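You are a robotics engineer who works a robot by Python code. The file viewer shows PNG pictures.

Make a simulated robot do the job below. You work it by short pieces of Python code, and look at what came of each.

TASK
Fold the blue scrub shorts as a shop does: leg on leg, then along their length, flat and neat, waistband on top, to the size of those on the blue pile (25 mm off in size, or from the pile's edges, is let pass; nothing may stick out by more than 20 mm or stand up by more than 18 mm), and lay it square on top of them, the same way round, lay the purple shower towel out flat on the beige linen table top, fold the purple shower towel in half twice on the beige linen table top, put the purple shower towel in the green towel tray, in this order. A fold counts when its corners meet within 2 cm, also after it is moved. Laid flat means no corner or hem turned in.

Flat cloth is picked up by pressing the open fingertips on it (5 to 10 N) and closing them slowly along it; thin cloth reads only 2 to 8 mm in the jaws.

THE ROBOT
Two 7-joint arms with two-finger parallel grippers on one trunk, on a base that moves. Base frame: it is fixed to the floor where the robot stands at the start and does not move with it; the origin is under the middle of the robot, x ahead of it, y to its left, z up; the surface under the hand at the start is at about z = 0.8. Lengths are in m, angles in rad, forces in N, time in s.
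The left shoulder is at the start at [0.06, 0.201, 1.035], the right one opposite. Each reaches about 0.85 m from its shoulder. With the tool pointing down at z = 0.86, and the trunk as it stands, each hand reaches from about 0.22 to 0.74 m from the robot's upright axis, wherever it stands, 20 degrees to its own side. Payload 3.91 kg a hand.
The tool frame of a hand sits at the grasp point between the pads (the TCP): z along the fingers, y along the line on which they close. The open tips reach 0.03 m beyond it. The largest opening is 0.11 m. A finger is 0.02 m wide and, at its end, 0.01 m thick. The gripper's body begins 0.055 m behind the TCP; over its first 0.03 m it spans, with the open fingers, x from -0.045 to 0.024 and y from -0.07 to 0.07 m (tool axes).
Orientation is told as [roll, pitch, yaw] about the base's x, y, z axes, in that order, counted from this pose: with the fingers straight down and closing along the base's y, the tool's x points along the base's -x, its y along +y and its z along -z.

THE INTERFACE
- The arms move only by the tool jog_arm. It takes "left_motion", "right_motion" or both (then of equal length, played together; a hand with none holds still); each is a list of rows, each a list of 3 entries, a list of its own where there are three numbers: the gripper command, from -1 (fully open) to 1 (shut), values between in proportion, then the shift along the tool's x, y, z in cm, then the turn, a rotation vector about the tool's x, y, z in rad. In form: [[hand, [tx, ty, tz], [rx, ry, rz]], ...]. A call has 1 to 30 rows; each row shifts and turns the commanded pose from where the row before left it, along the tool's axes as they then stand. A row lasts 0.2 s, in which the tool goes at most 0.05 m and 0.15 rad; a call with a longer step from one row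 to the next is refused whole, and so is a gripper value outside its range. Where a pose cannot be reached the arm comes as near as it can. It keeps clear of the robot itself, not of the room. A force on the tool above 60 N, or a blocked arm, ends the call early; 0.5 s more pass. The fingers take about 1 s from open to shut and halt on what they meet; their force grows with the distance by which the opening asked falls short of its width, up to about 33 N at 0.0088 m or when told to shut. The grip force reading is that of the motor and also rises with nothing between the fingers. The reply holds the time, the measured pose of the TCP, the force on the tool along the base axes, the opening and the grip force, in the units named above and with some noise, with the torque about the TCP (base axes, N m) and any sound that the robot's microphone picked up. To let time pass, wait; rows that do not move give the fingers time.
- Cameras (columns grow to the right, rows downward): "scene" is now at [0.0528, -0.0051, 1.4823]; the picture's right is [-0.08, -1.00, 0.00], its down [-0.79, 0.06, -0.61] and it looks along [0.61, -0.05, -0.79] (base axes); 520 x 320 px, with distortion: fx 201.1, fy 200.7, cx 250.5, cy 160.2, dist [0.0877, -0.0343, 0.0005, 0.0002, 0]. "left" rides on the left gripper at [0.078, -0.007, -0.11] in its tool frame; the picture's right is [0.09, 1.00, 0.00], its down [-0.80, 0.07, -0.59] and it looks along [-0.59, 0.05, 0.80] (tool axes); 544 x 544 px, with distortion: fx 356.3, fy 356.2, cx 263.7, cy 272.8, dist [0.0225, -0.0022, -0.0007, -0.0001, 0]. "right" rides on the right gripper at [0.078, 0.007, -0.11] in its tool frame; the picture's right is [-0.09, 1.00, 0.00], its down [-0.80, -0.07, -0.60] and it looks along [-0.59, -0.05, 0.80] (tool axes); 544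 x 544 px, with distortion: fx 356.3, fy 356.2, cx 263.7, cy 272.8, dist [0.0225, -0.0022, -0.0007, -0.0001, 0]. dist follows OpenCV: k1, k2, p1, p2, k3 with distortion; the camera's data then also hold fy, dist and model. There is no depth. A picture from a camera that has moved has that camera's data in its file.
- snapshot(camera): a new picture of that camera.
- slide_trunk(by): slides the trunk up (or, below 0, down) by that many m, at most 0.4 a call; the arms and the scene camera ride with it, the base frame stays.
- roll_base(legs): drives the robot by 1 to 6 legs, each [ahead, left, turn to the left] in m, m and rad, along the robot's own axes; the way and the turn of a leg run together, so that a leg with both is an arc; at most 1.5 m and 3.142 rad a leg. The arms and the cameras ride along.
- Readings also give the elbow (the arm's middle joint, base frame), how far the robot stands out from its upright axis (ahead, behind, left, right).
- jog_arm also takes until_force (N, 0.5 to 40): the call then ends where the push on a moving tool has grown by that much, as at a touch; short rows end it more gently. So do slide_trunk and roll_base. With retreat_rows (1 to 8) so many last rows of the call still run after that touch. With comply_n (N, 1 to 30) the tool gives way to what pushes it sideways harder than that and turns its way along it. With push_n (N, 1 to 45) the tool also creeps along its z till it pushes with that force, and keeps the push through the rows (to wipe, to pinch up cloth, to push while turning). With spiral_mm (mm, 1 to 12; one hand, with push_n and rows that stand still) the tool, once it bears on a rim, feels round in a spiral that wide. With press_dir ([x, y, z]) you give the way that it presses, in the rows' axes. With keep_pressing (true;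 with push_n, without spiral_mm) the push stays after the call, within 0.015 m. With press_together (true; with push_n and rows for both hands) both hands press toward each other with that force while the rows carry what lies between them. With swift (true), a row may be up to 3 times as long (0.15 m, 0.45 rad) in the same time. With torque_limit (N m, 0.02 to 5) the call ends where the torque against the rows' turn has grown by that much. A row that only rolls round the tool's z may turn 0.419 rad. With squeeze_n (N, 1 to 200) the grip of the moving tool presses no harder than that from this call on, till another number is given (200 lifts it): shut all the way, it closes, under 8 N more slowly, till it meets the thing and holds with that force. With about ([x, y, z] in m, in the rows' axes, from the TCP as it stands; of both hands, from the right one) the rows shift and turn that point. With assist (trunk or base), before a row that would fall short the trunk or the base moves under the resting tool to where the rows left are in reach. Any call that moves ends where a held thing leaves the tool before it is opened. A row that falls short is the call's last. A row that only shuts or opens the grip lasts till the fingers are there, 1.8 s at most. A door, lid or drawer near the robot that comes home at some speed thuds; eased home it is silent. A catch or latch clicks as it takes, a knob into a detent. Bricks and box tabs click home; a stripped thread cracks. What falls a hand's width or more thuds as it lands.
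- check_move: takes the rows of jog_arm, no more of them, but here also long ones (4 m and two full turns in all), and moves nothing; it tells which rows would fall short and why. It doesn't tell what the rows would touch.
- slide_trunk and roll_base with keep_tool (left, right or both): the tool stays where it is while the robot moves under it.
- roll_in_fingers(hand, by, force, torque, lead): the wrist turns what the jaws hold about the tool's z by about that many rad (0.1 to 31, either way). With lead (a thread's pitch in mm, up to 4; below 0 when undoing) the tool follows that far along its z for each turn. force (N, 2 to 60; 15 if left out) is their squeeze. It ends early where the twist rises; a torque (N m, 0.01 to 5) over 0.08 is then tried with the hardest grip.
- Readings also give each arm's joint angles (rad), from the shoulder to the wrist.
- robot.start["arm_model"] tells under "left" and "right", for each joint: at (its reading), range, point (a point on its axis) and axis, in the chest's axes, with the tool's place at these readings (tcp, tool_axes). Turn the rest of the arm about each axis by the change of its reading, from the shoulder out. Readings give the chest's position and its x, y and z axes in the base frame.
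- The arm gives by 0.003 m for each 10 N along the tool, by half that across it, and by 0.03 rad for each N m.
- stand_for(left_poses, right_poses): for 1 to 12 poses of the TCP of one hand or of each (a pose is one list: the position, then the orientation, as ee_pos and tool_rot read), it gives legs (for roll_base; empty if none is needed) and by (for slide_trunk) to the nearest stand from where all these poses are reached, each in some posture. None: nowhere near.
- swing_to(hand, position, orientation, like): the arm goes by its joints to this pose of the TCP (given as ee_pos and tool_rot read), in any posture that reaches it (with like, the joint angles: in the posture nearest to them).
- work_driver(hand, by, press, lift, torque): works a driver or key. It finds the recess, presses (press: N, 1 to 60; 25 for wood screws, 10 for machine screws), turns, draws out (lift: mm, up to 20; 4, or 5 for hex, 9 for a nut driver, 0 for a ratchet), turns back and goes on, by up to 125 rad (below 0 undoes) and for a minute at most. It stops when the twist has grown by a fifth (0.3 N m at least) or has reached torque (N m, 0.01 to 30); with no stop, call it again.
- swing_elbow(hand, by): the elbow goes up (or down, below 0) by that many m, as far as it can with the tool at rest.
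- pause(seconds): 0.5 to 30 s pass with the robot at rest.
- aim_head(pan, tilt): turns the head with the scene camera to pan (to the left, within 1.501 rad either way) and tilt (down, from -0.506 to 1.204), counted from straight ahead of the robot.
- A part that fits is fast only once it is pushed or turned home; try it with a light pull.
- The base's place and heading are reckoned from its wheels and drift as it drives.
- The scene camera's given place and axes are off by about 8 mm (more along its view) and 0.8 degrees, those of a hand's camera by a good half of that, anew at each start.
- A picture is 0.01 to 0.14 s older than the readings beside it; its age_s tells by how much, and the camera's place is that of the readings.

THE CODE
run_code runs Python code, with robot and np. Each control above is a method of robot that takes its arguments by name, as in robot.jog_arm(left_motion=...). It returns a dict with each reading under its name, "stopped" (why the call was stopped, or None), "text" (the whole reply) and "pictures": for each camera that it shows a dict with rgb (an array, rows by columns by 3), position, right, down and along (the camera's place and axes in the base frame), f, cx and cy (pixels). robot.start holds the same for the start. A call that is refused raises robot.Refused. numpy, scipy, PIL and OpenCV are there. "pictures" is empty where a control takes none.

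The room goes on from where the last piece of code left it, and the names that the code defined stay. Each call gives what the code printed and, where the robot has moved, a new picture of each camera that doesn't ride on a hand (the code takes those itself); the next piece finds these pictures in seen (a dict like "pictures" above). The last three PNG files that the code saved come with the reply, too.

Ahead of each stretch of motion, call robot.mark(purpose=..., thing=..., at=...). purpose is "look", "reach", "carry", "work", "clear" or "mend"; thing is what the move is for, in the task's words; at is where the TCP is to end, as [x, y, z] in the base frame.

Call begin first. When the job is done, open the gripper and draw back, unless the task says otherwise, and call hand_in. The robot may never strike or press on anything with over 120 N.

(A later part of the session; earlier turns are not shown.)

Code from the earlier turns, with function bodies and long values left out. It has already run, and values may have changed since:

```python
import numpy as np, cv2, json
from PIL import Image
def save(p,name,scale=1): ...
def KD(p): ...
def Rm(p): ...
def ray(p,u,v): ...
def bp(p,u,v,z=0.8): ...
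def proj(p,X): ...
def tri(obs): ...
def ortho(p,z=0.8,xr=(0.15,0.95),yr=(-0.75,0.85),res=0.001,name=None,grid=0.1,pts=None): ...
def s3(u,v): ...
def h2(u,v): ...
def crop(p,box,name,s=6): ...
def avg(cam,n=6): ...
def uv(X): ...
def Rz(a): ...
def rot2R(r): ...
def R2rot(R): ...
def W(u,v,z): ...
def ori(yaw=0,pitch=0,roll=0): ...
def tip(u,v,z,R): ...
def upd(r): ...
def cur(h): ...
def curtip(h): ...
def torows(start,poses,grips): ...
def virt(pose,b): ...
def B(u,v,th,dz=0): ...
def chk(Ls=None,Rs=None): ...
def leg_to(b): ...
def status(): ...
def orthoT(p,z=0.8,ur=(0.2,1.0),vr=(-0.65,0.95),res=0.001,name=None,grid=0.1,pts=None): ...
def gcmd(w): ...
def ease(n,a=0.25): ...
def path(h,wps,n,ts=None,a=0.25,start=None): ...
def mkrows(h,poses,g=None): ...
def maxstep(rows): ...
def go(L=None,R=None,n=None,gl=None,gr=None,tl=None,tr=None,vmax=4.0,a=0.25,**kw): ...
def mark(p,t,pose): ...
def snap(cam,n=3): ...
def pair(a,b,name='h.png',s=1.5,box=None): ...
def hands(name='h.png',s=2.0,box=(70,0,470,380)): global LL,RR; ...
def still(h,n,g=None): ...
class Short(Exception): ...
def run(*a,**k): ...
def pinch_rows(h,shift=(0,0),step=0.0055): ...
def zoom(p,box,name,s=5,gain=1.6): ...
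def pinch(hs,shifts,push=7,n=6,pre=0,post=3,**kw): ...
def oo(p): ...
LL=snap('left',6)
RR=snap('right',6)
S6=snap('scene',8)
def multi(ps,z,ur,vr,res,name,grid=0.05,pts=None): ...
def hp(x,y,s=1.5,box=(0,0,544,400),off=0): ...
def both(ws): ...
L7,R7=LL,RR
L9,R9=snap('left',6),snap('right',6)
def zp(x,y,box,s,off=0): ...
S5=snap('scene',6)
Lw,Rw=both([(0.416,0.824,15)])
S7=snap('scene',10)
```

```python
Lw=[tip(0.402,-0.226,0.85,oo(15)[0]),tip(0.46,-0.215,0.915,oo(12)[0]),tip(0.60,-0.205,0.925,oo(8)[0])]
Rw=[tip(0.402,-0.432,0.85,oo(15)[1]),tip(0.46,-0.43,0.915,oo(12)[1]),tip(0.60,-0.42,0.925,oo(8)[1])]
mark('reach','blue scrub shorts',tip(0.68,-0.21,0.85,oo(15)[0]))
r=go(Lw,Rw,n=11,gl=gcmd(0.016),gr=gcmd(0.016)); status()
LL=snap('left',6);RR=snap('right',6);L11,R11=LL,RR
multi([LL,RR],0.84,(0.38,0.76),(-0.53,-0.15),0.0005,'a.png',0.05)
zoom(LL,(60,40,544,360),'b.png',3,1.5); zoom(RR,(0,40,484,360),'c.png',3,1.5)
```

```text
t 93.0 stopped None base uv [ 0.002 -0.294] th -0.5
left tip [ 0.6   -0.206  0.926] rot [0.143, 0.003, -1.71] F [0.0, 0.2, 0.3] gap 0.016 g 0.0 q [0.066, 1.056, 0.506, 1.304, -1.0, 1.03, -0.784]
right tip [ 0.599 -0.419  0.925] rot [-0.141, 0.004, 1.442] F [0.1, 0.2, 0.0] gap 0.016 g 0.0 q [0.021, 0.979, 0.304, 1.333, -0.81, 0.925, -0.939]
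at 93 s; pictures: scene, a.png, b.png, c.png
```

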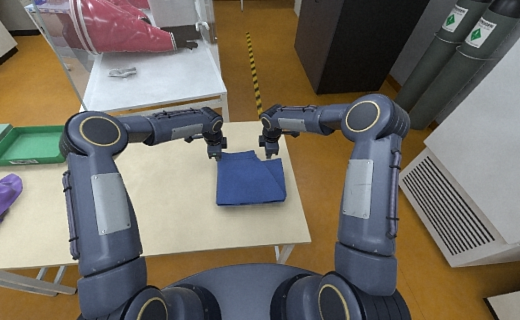

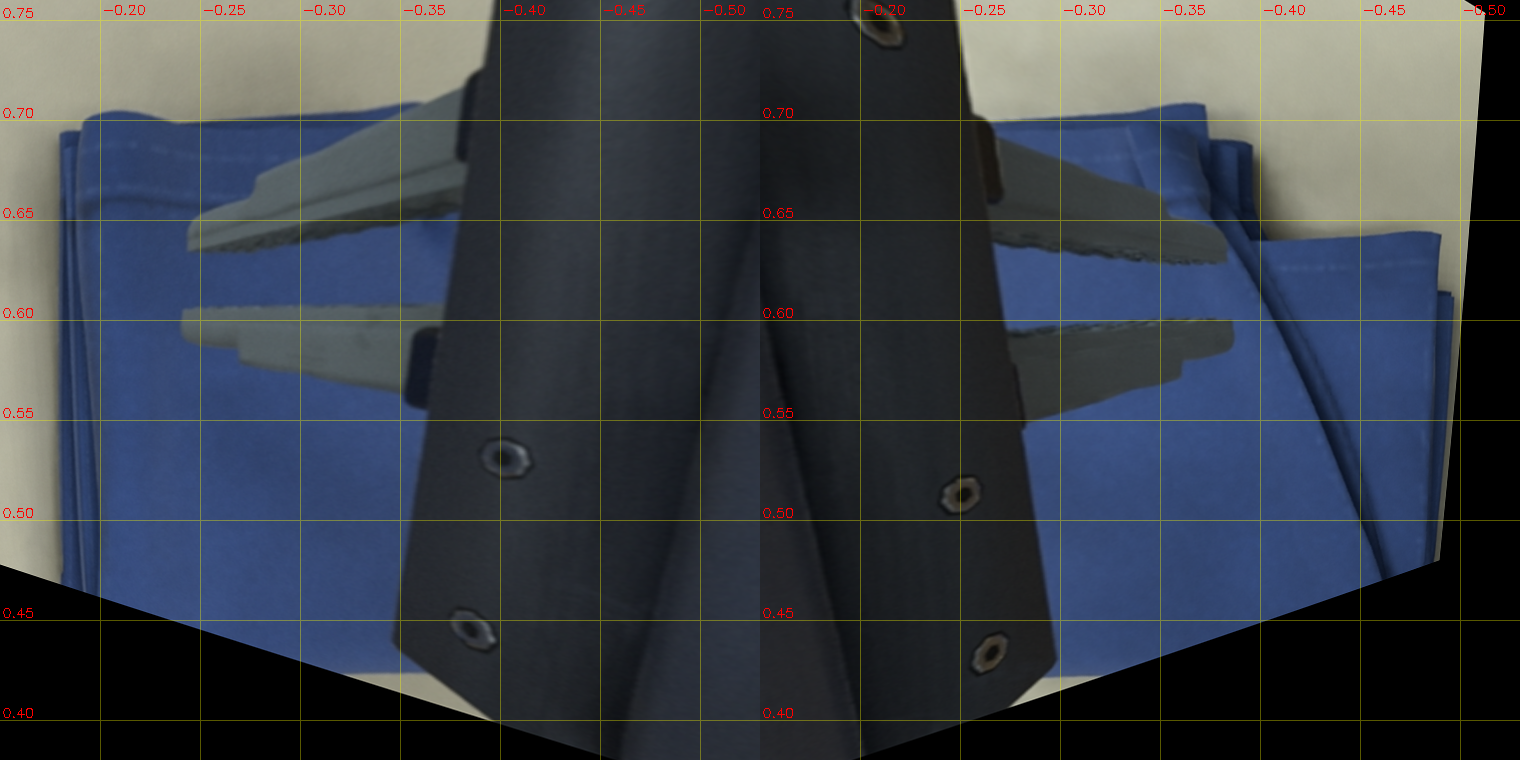

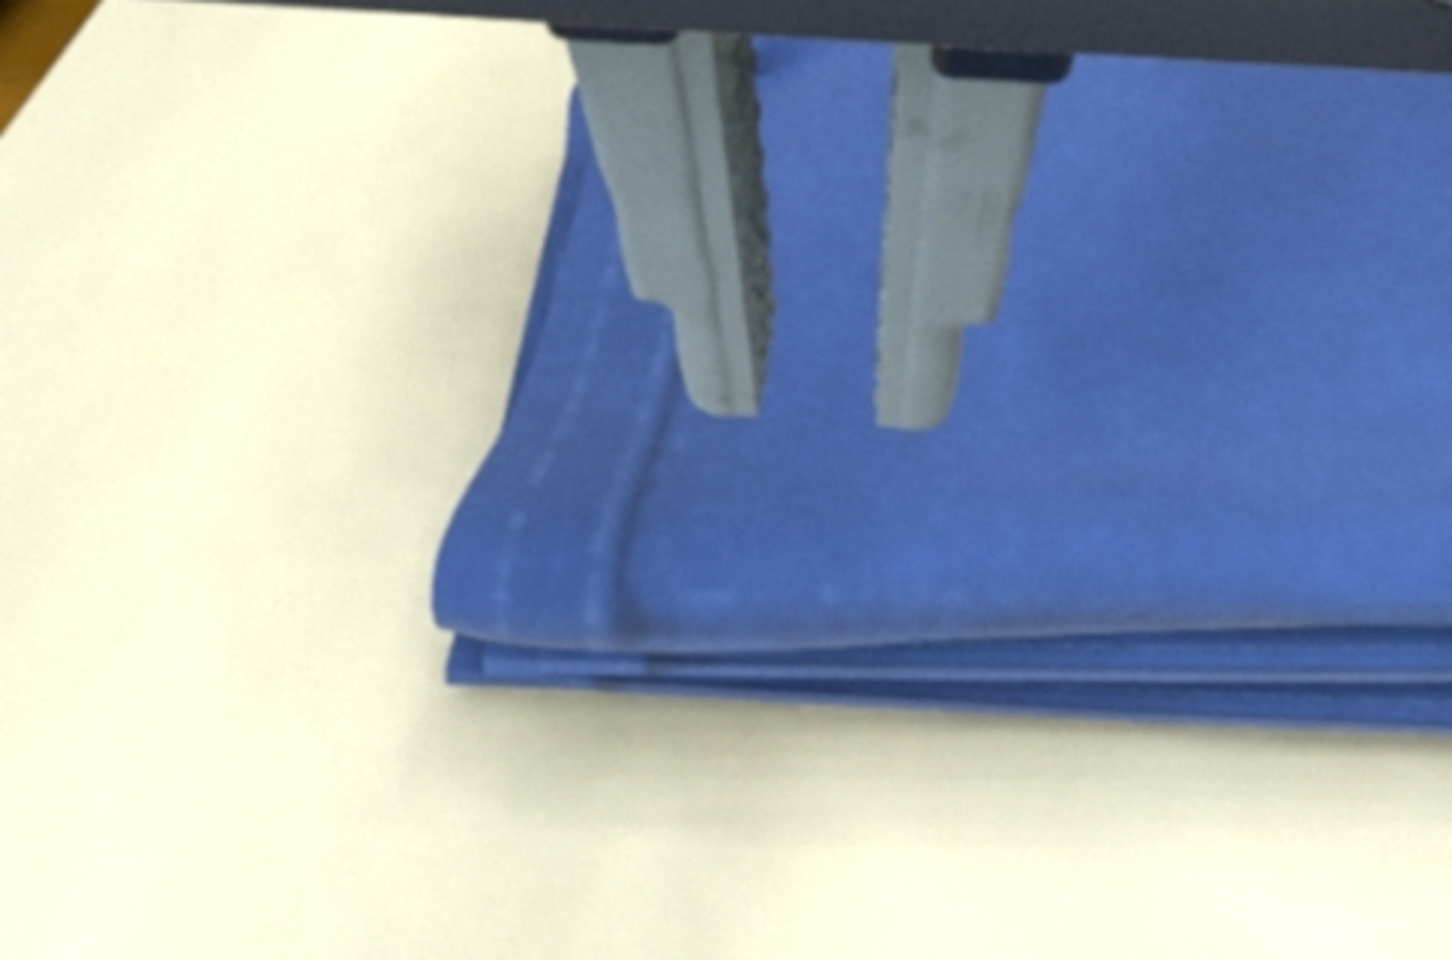

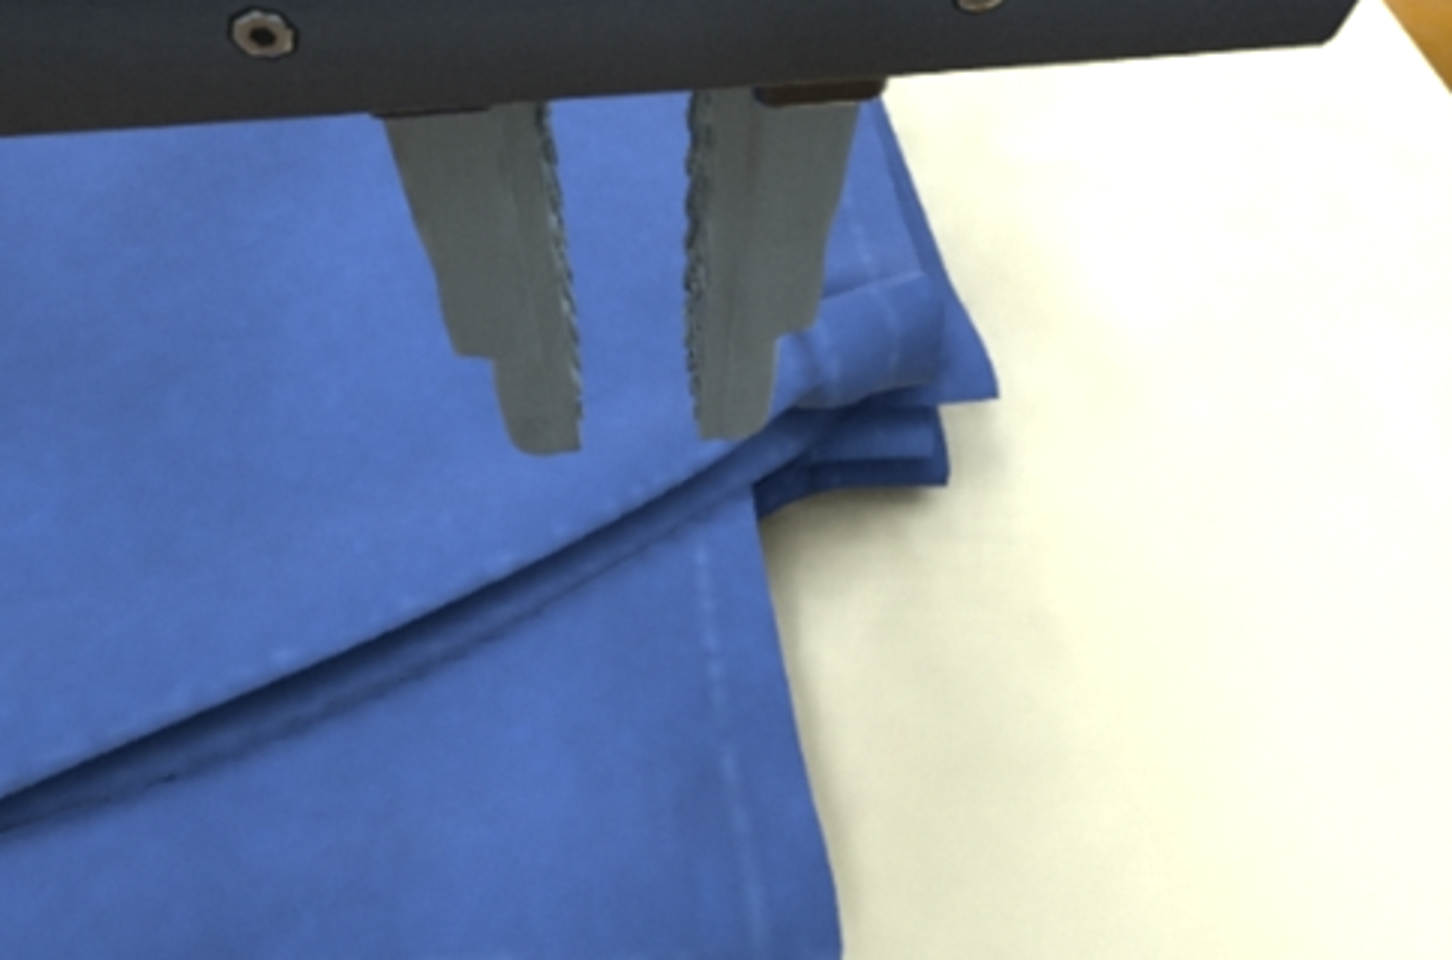

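```python
oL2=ori(yaw=-90,pitch=5,roll=-3); oR2=ori(yaw=90,pitch=5,roll=14)
Lw=[tip(0.676,-0.194,0.885,oL2),tip(0.678,-0.195,0.862,oL2),tip(0.678,-0.202,0.843,oL2)]
Rw=[tip(0.67,-0.34,0.89,oR2),tip(0.676,-0.32,0.865,oR2),tip(0.676,-0.318,0.85,oR2)]
mark('reach','blue scrub shorts',Lw[-1])
r=go(Lw,Rw,n=9,tl=[.6,.8,1],tr=[.6,.8,1],gl=gcmd(0.013),gr=gcmd(0.013)); status()
mark('work','blue scrub shorts',Lw[-1])
r=upd(robot.jog_arm(left_motion=still('left',8),push_n=10,keep_pressing=True)); status()
hands(s=1.5,box=(0,0,544,400))
```

```text
t 95.4 stopped None base uv [ 0.002 -0.294] th -0.5
left tip [ 0.678 -0.201  0.842] rot [0.087, -0.049, -1.7] F [0.3, 0.4, 0.8] gap 0.013 g 0.0 q [0.058, 1.412, 0.506, 0.744, -0.923, 1.119, -1.091]
right tip [ 0.677 -0.319  0.85 ] rot [-0.091, -0.25, 1.436] F [-0.1, 0.0, 0.5] gap 0.013 g 0.1 q [-0.009, 1.428, 0.44, 0.712, -0.646, 1.023, -1.178]
t 97.1 stopped None base uv [ 0.002 -0.294] th -0.5
left tip [ 0.679 -0.202  0.839] rot [0.084, -0.047, -1.7] F [-2.1, 2.6, 10.1] gap 0.0132 g 1.1 q [0.054, 1.428, 0.504, 0.721, -0.922, 1.124, -1.1]
right tip [ 0.677 -0.318  0.85 ] rot [-0.091, -0.248, 1.436] F [-0.1, 0.2, 0.3] gap 0.013 g 0.1 q [-0.012, 1.433, 0.44, 0.702, -0.646, 1.028, -1.18]
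at 97 s; pictures: scene, h.png
```

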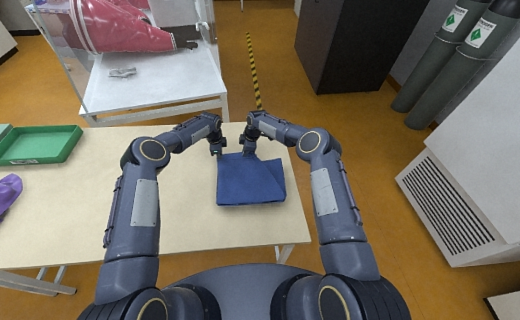

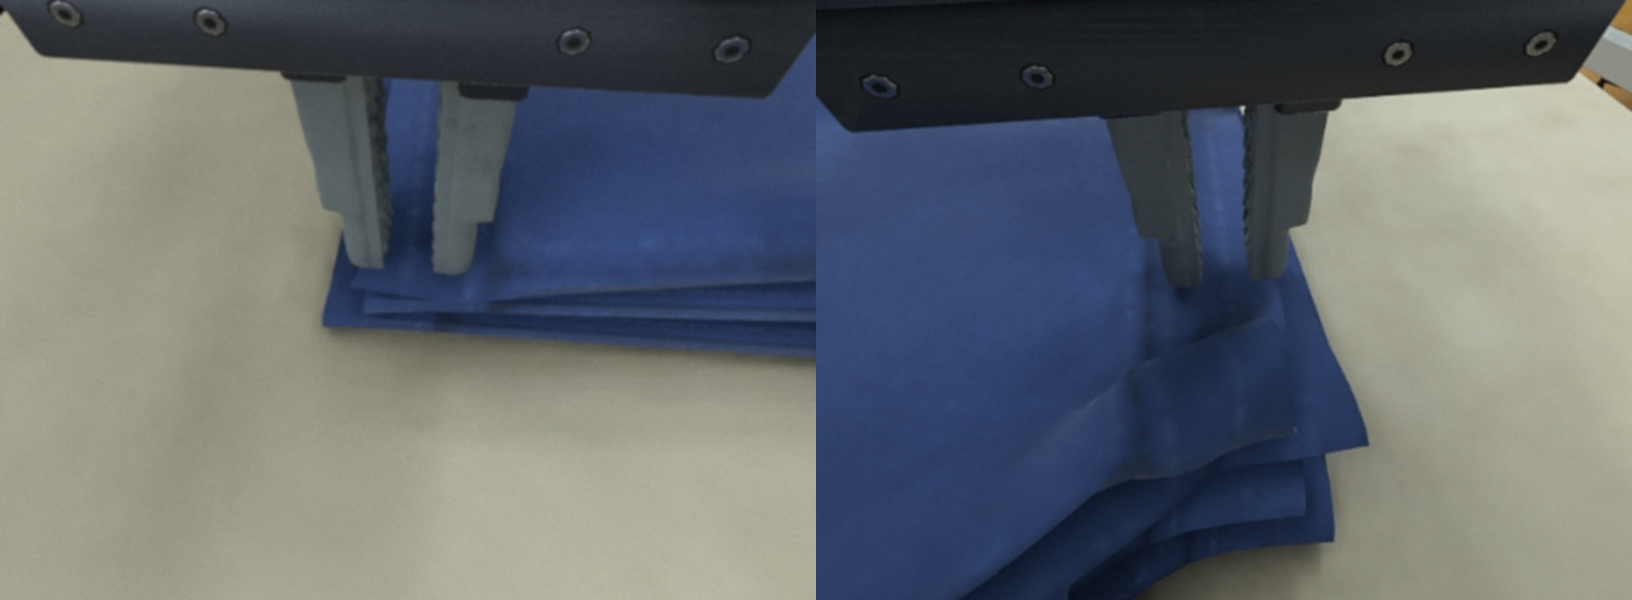

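```python
mark('work','blue scrub shorts',tip(0.675,-0.376,0.842,oR2))
ps=path('right',[tip(0.675,-0.322,0.8435,oR2)],2,a=0); ps+=path('right',[tip(0.675,-0.372,0.8435,ori(yaw=90,pitch=5,roll=8))],11,a=0.1,start=ps[-1])
r=run(None,ps,push_n=3); status()
hands(s=1.5,box=(0,0,544,400))
```

```text
t 100.1 stopped None base uv [ 0.002 -0.294] th -0.5
left tip [ 0.679 -0.203  0.839] rot [0.085, -0.049, -1.7] F [-1.4, 1.3, 9.7] gap 0.0131 g 0.5 q [0.054, 1.428, 0.504, 0.719, -0.92, 1.122, -1.1]
right tip [ 0.676 -0.369  0.839] rot [-0.086, -0.147, 1.433] F [1.1, 2.8, 3.3] gap 0.013 g 0.1 q [0.021, 1.401, 0.375, 0.74, -0.682, 1.037, -1.189]
at 100 s; pictures: scene, h.png
```

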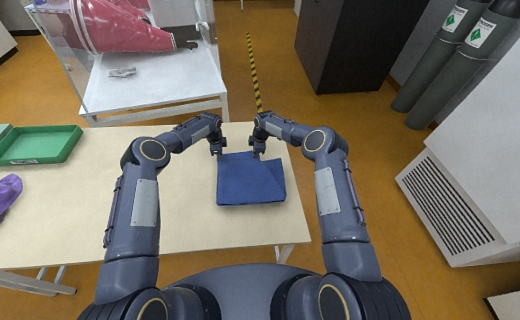

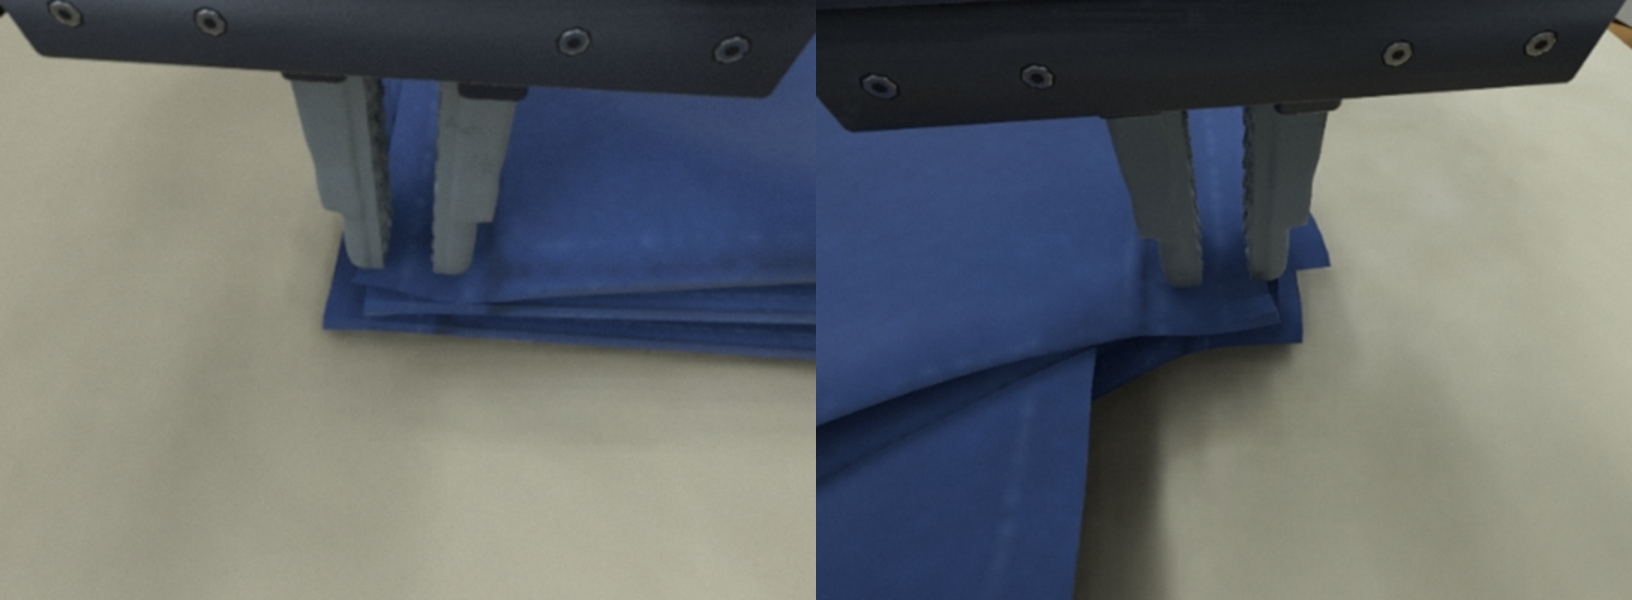

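```python
r=upd(robot.jog_arm(right_motion=still('right',4),push_n=8))
Lw=[tip(0.678,-0.202,0.865,oL2),tip(0.655,-0.20,0.915,ori(yaw=-90,pitch=5))]
Rw=[tip(0.675,-0.369,0.865,ori(yaw=90,pitch=5,roll=6)),tip(0.61,-0.41,0.92,ori(yaw=90,pitch=5))]
mark('clear','blue scrub shorts',Lw[-1])
r=go(Lw,Rw,n=7,tl=[.35,1],tr=[.35,1],gl=gcmd(0.013),gr=gcmd(0.013)); status()
LL=snap('left',6);RR=snap('right',6);L12,R12=LL,RR
multi([LL,RR],0.842,(0.38,0.76),(-0.53,-0.15),0.0005,'a.png',0.05)
zoom(LL,(60,40,544,360),'b.png',3,1.5); zoom(RR,(0,40,484,360),'c.png',3,1.5)
```

```text
t 103.0 stopped None base uv [ 0.002 -0.294] th -0.5
left tip [ 0.655 -0.2    0.91 ] rot [0.089, -0.004, -1.71] F [0.4, 0.2, 0.0] gap 0.013 g 0.0 q [0.031, 1.225, 0.487, 0.935, -0.909, 1.166, -1.007]
right tip [ 0.61  -0.411  0.916] rot [-0.094, 0.007, 1.44] F [0.2, -0.1, -0.2] gap 0.013 g 0.1 q [-0.009, 1.047, 0.278, 1.22, -0.75, 0.99, -0.997]
at 103 s; pictures: scene, a.png, b.png, c.png
```

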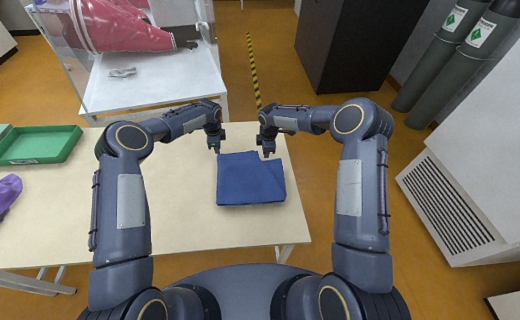

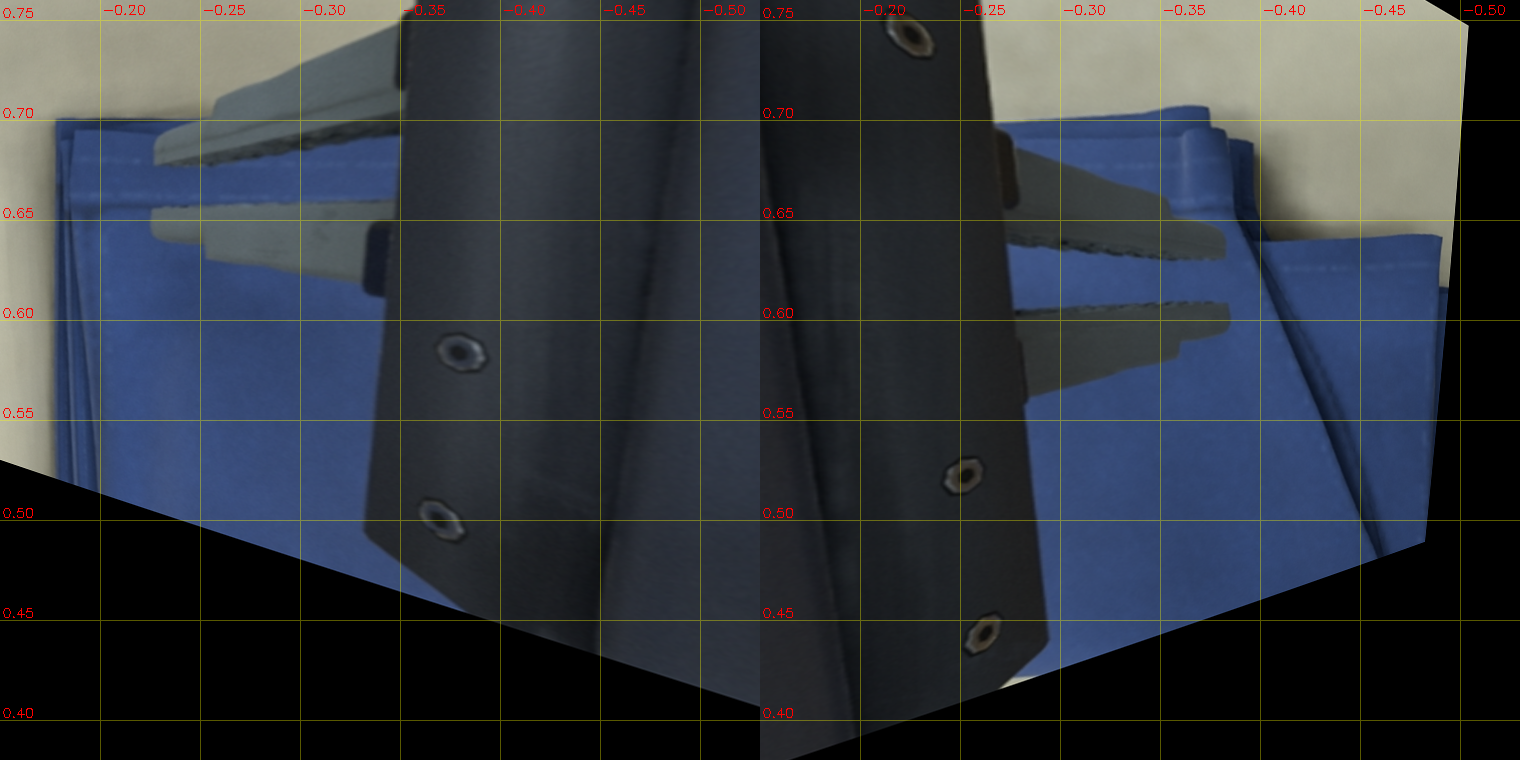

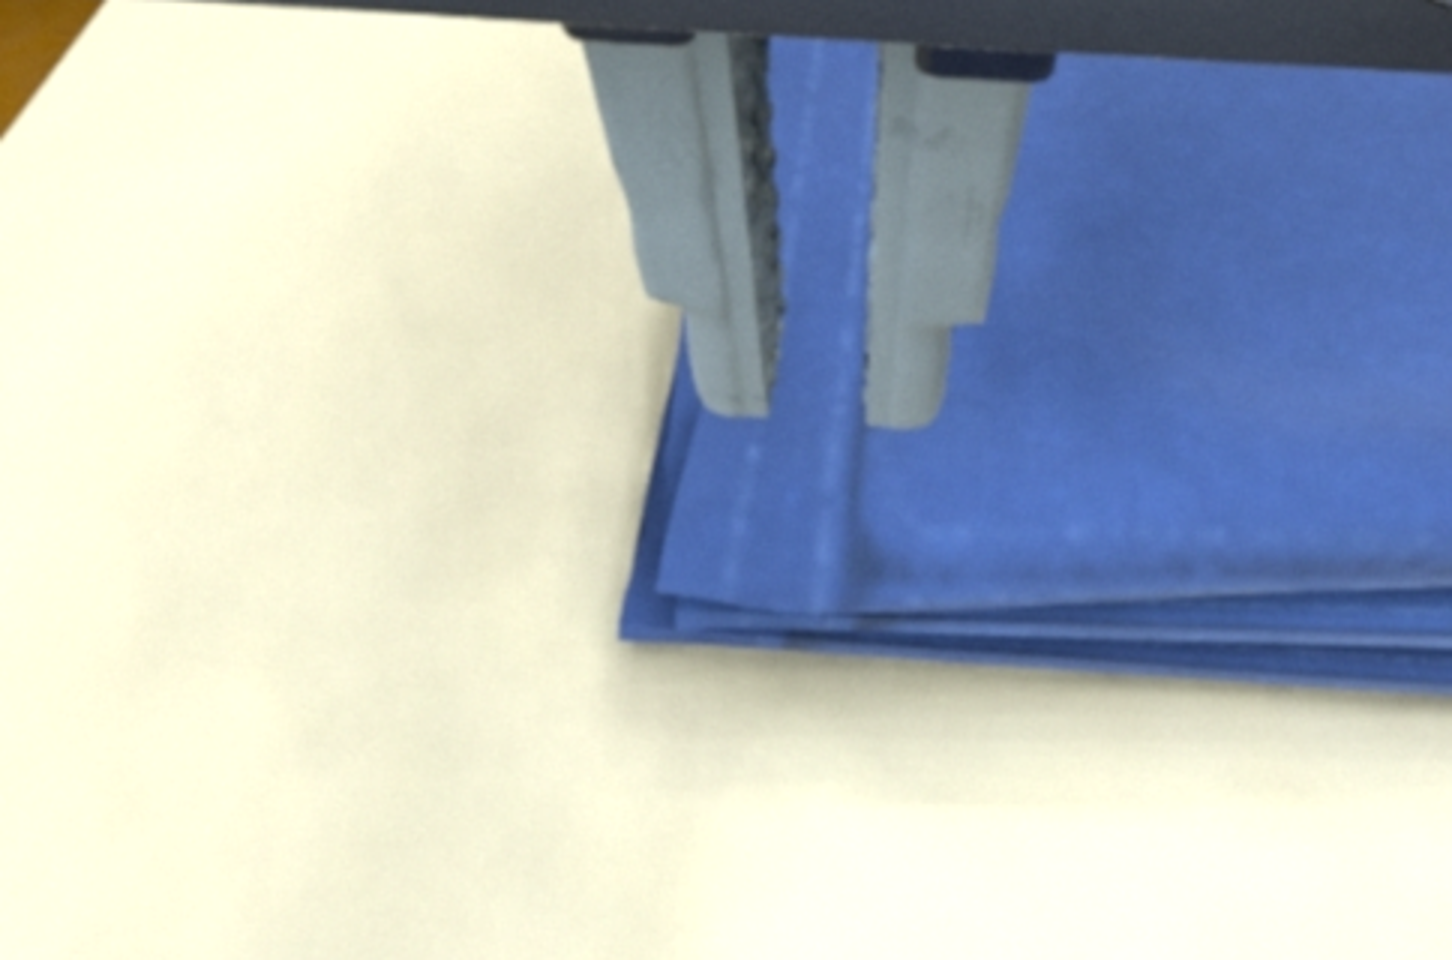

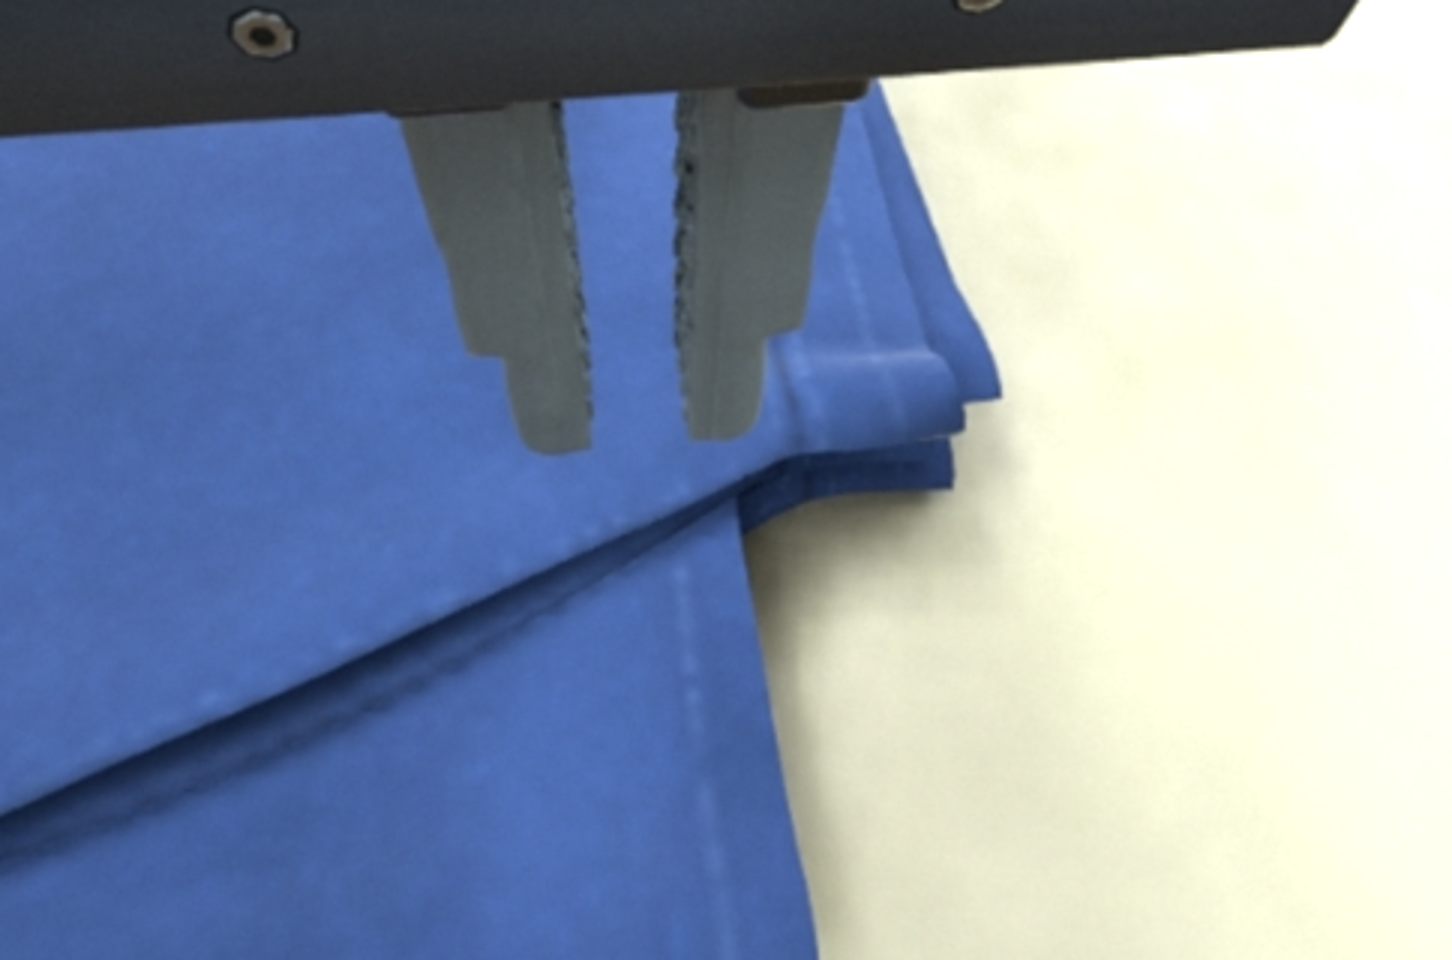

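```python
from scipy.ndimage import gaussian_filter as gf
def sweep(pa,pb,ur,vr,zs,res=0.0007,sig=9):
    sc=[]
    for z in zs:
        a=orthoT(pa,z,ur,vr,res,None,0).astype(float).sum(2); b=orthoT(pb,z,ur,vr,res,None,0).astype(float).sum(2)
        a=gf(a,1)-gf(a,5); b=gf(b,1)-gf(b,5)
        sc.append(gf(a*b,sig)/np.sqrt(gf(a*a,sig)*gf(b*b,sig)+1e-6))
    sc=np.array(sc); return np.array(zs)[sc.argmax(0)],sc.max(0)
zs=np.arange(0.825,0.885,0.001)
ur=(0.50,0.66);vr=(-0.32,-0.18)
H,C=sweep(L11,L12,ur,vr,zs)
np.set_printoptions(linewidth=200,suppress=True)
print('v',np.round(vr[1]-np.arange(14,H.shape[1],14)*0.0007,3))
for i in range(10,H.shape[0],25):
    print(round(ur[1]-i*0.0007,3),' '.join(f'{H[i,j]*1000:.0f}' if C[i,j]>0.45 else ' - ' for j in range(14,H.shape[1],14)))
```

```text
v [-0.19  -0.2   -0.209 -0.219 -0.229 -0.239 -0.249 -0.258 -0.268 -0.278 -0.288 -0.298 -0.307 -0.317]
0.653 825 851 851 848  -   -   -  834 843  -   -   -  867 865
0.636 825 825  -   -   -   -  869  -   -   -   -   -   -   - 
0.618 825 827 825  -   -  866 870  -   -   -   -   -   -   - 
0.601 826 826 826  -   -   -   -   -   -   -   -   -   -   - 
0.583 825 825  -   -   -   -   -   -   -   -   -   -   -   - 
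0.566 825 852  -   -   -   -   -   -   -   -   -   -   -   - 
0.548 825 855 845  -   -   -   -   -   -   -   -   -   -   - 
0.53 825 839 838  -   -   -   -   -   -   -   -   -   -   - 
0.513  -   -   -   -   -   -   -   -   -   -   -   -   -  844
at 103 s; pictures: none, as the robot has not moved
```

```python
oL3=ori(yaw=-90)
Lw=[tip(0.575,-0.205,0.895,oL3),tip(0.56,-0.206,0.872,oL3),tip(0.56,-0.207,0.848,oL3)]
Rw=[tip(0.56,-0.43,0.97,ori(yaw=55))]
mark('work','blue scrub shorts',Lw[-1])
r=go(Lw,Rw,n=8,tl=[.6,.8,1],gl=gcmd(0.07),gr=gcmd(0.013)); status()
r=upd(robot.jog_arm(left_motion=still('left',7),push_n=10)); status()
hands('a.png',s=1.5,box=(0,0,544,400))
Lw=[tip(0.56,-0.207,0.875,oL3),tip(0.50,-0.16,0.95,ori(yaw=-60)),tip(0.40,-0.03,1.02,ori(yaw=0))]
Rw=[tip(0.38,-0.42,1.02,ori(yaw=0))]
mark('clear','blue scrub shorts',Lw[-1])
r=go(Lw,Rw,n=17,tl=[.12,.48,1],gl=gcmd(0.05),gr=gcmd(0.05)); status()
LL=snap('left',6);RR=snap('right',6);S8=snap('scene',8)
multi([S8,RR],0.848,(0.38,0.76),(-0.53,-0.15),0.0005,'b.png',0.05)
pair(LL,RR,'h.png',1.5,(0,0,544,400))
```

```text
t 105.0 stopped None base uv [ 0.002 -0.294] th -0.5
left tip [ 0.56  -0.207  0.848] rot [0.003, 0.005, -1.702] F [-0.2, 0.0, 0.4] gap 0.0697 g 0.1 q [0.082, 1.176, 0.435, 1.323, -0.962, 0.988, -0.778]
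right tip [ 0.56 -0.43  0.97] rot [0.002, -0.004, 0.822] F [-0.3, 0.2, 0.2] gap 0.013 g 0.1 q [-0.049, 0.862, 0.195, 1.353, -0.565, 1.073, -0.471]
t 106.5 stopped None base uv [ 0.002 -0.294] th -0.5
left tip [ 0.56  -0.207  0.84 ] rot [0.003, 0.005, -1.703] F [-1.1, 1.0, 9.4] gap 0.0696 g 0.1 q [0.082, 1.196, 0.428, 1.314, -0.967, 0.976, -0.782]
right tip [ 0.56 -0.43  0.97] rot [0.002, -0.004, 0.824] F [-0.2, 0.3, -0.2] gap 0.013 g 0.1 q [-0.049, 0.866, 0.195, 1.349, -0.564, 1.075, -0.475]
Traceback (most recent call last):
  File "code51", line 12, in <module>
    r=go(Lw,Rw,n=17,tl=[.12,.48,1],gl=gcmd(0.05),gr=gcmd(0.05)); status()
  File "code8", line 42, in go
    return run(path('left',L,n,tl,a) if L else None,path('right',R,n,tr,a) if R else None,gl,gr,**kw)
  File "code11", line 5, in run
    r=_run(*a,**k)
  File "code8", line 28, in run
    r=upd(robot.jog_arm(**m,**kw))
          ~~~~~~~~~~~~~^^^^^^^^^^
Refused: row 10 steps farther than a row can; nothing moved
at 107 s; pictures: scene, a.png
```

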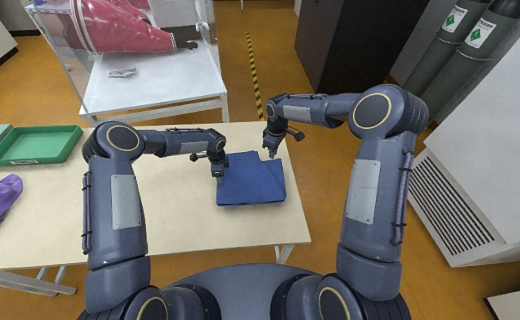

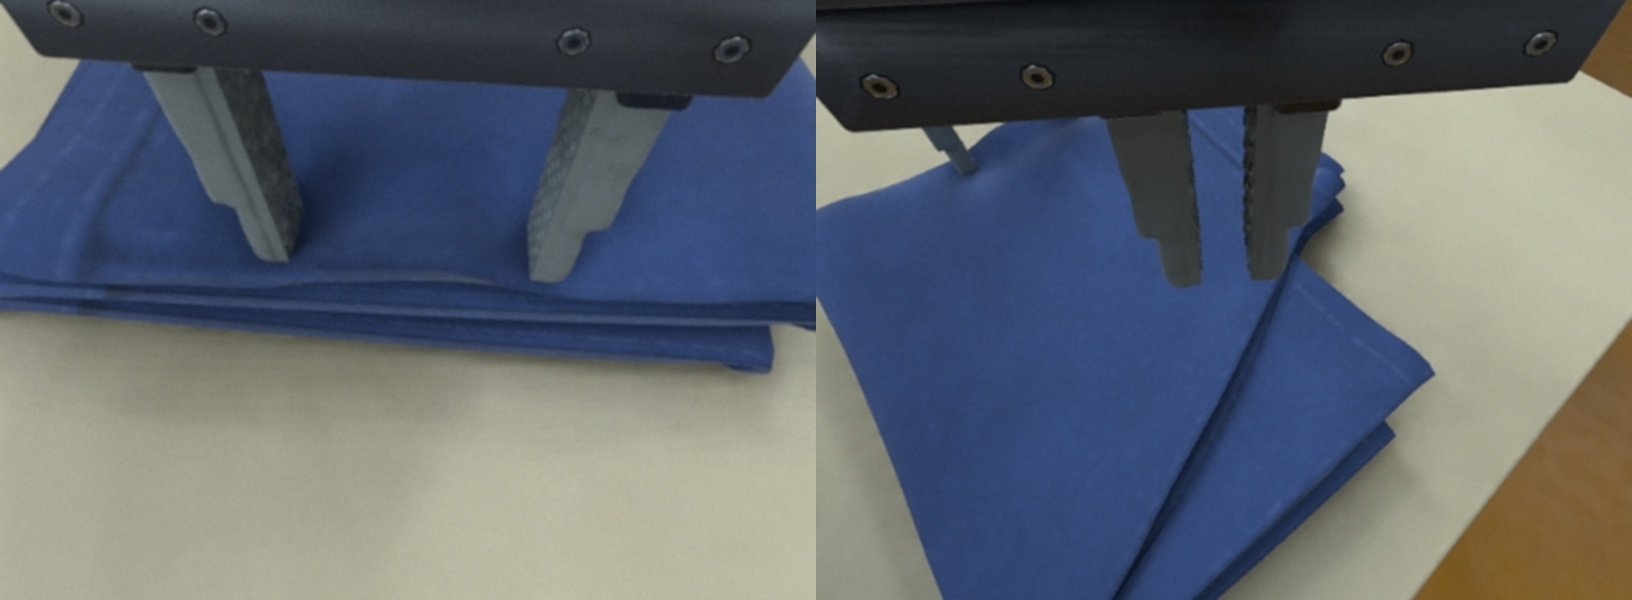

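```python
R13=RR
Lw=[tip(0.56,-0.207,0.875,oL3),tip(0.50,-0.16,0.95,ori(yaw=-55)),tip(0.40,-0.03,1.02,ori(yaw=0))]
Rw=[tip(0.38,-0.40,1.02,ori(yaw=0))]
mark('clear','blue scrub shorts',Lw[-1])
r=go(Lw,Rw,tl=[.1,.45,1],gl=gcmd(0.07),gr=gcmd(0.05),a=0.15); status()
LL=snap('left',6);RR=snap('right',6);S8=snap('scene',8)
multi([S8,RR],0.846,(0.38,0.76),(-0.53,-0.15),0.0005,'b.png',0.05)
pair(LL,RR,'h.png',1.5,(0,0,544,400))
```

```text
t 110.7 stopped None base uv [ 0.002 -0.294] th -0.5
left tip [ 0.401 -0.031  1.017] rot [-0.005, 0.002, -0.14] F [0.0, 0.1, 0.3] gap 0.0697 g 0.1 q [0.272, 0.304, 0.246, 1.963, -0.525, 0.942, 0.291]
right tip [ 0.38  -0.4    1.021] rot [-0.007, 0.002, -0.133] F [-0.3, 0.2, 0.1] gap 0.05 g 0.0 q [-0.358, 0.424, 0.035, 1.993, -0.438, 0.913, 0.686]
at 111 s; pictures: scene, t.png, b.png, h.png
```

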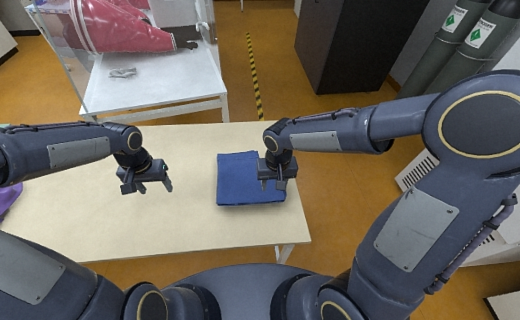

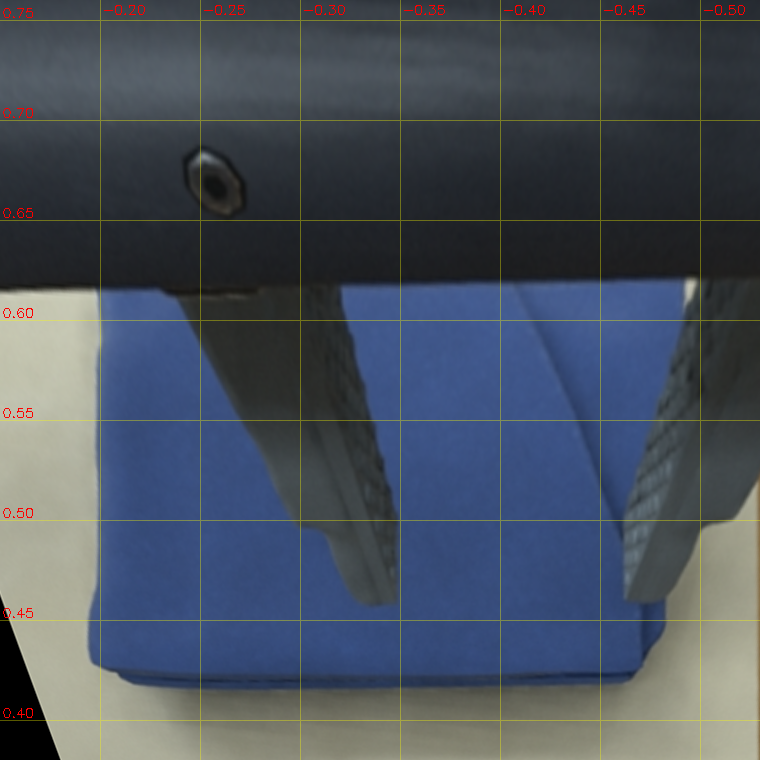

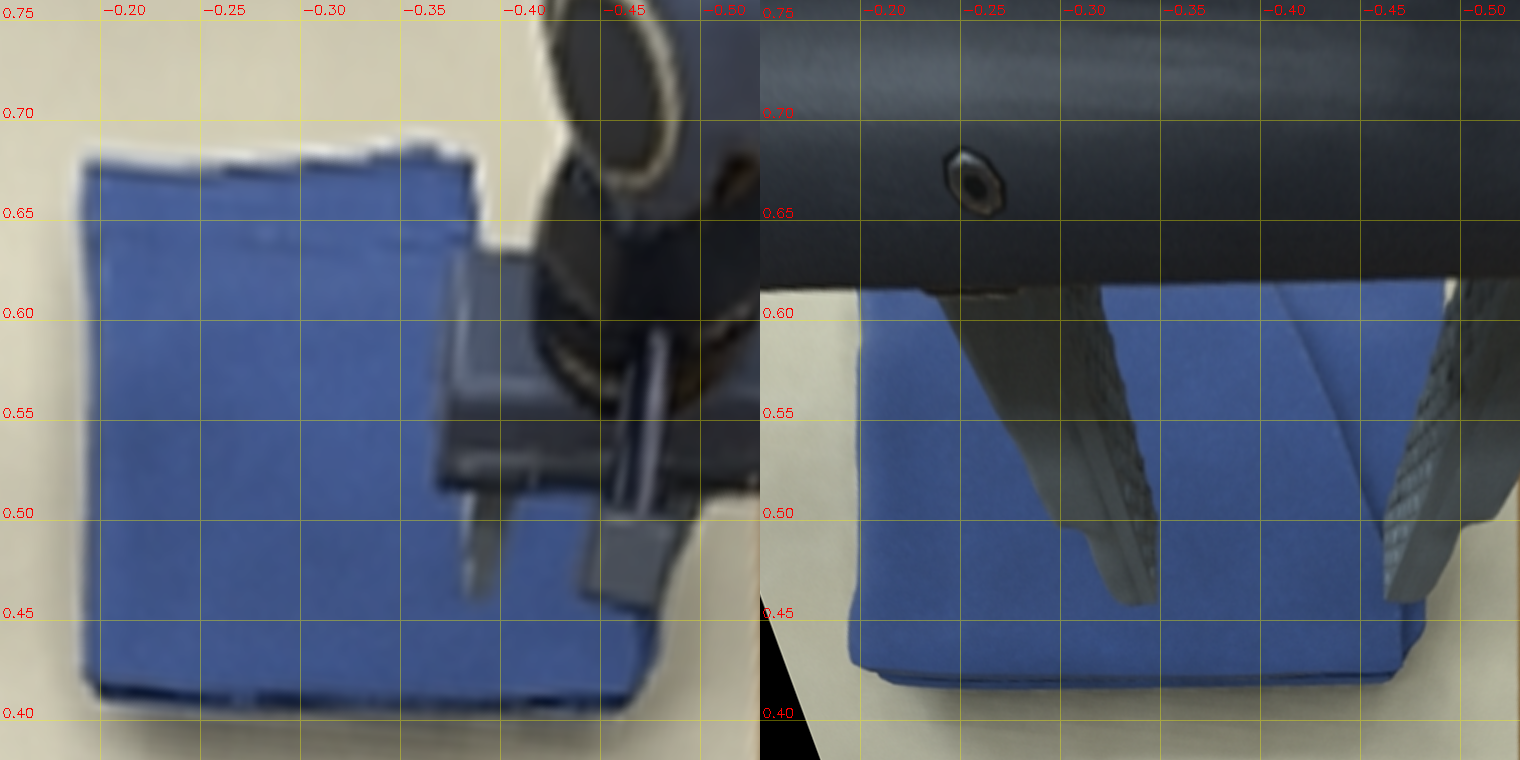

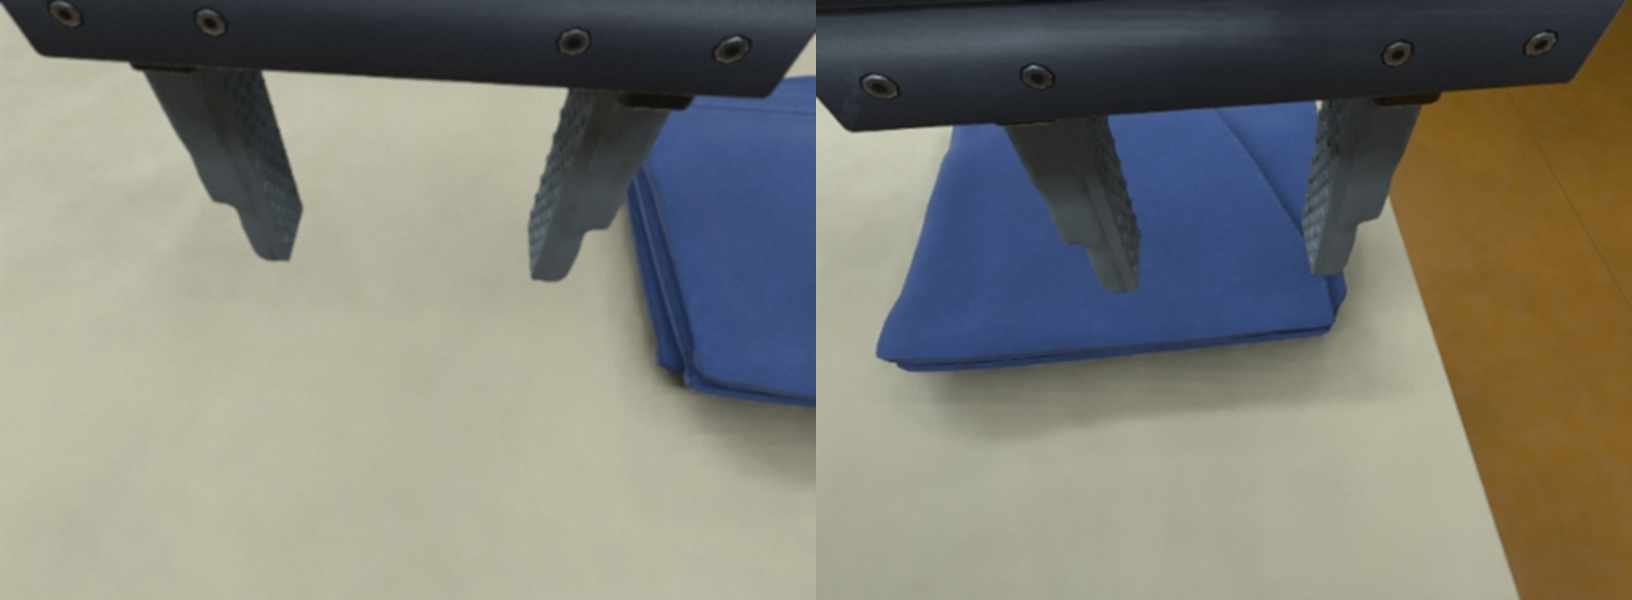

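```python
ims=[]
for p in (R11,R12,R13):
    orthoT(p,0.842,(0.58,0.73),(-0.52,-0.35),0.0003,'/tmp/t.png',0.02); ims.append(np.array(Image.open('/tmp/t.png')))
    print(uv(p['position']))
Image.fromarray(np.clip(np.hstack(ims)*1.3,0,255).astype(np.uint8)).save('a.png')
```

```text
[ 0.578 -0.498  1.065]
[ 0.595 -0.49   1.057]
[ 0.513 -0.494  1.111]
at 111 s; pictures: t.png, a.png
```

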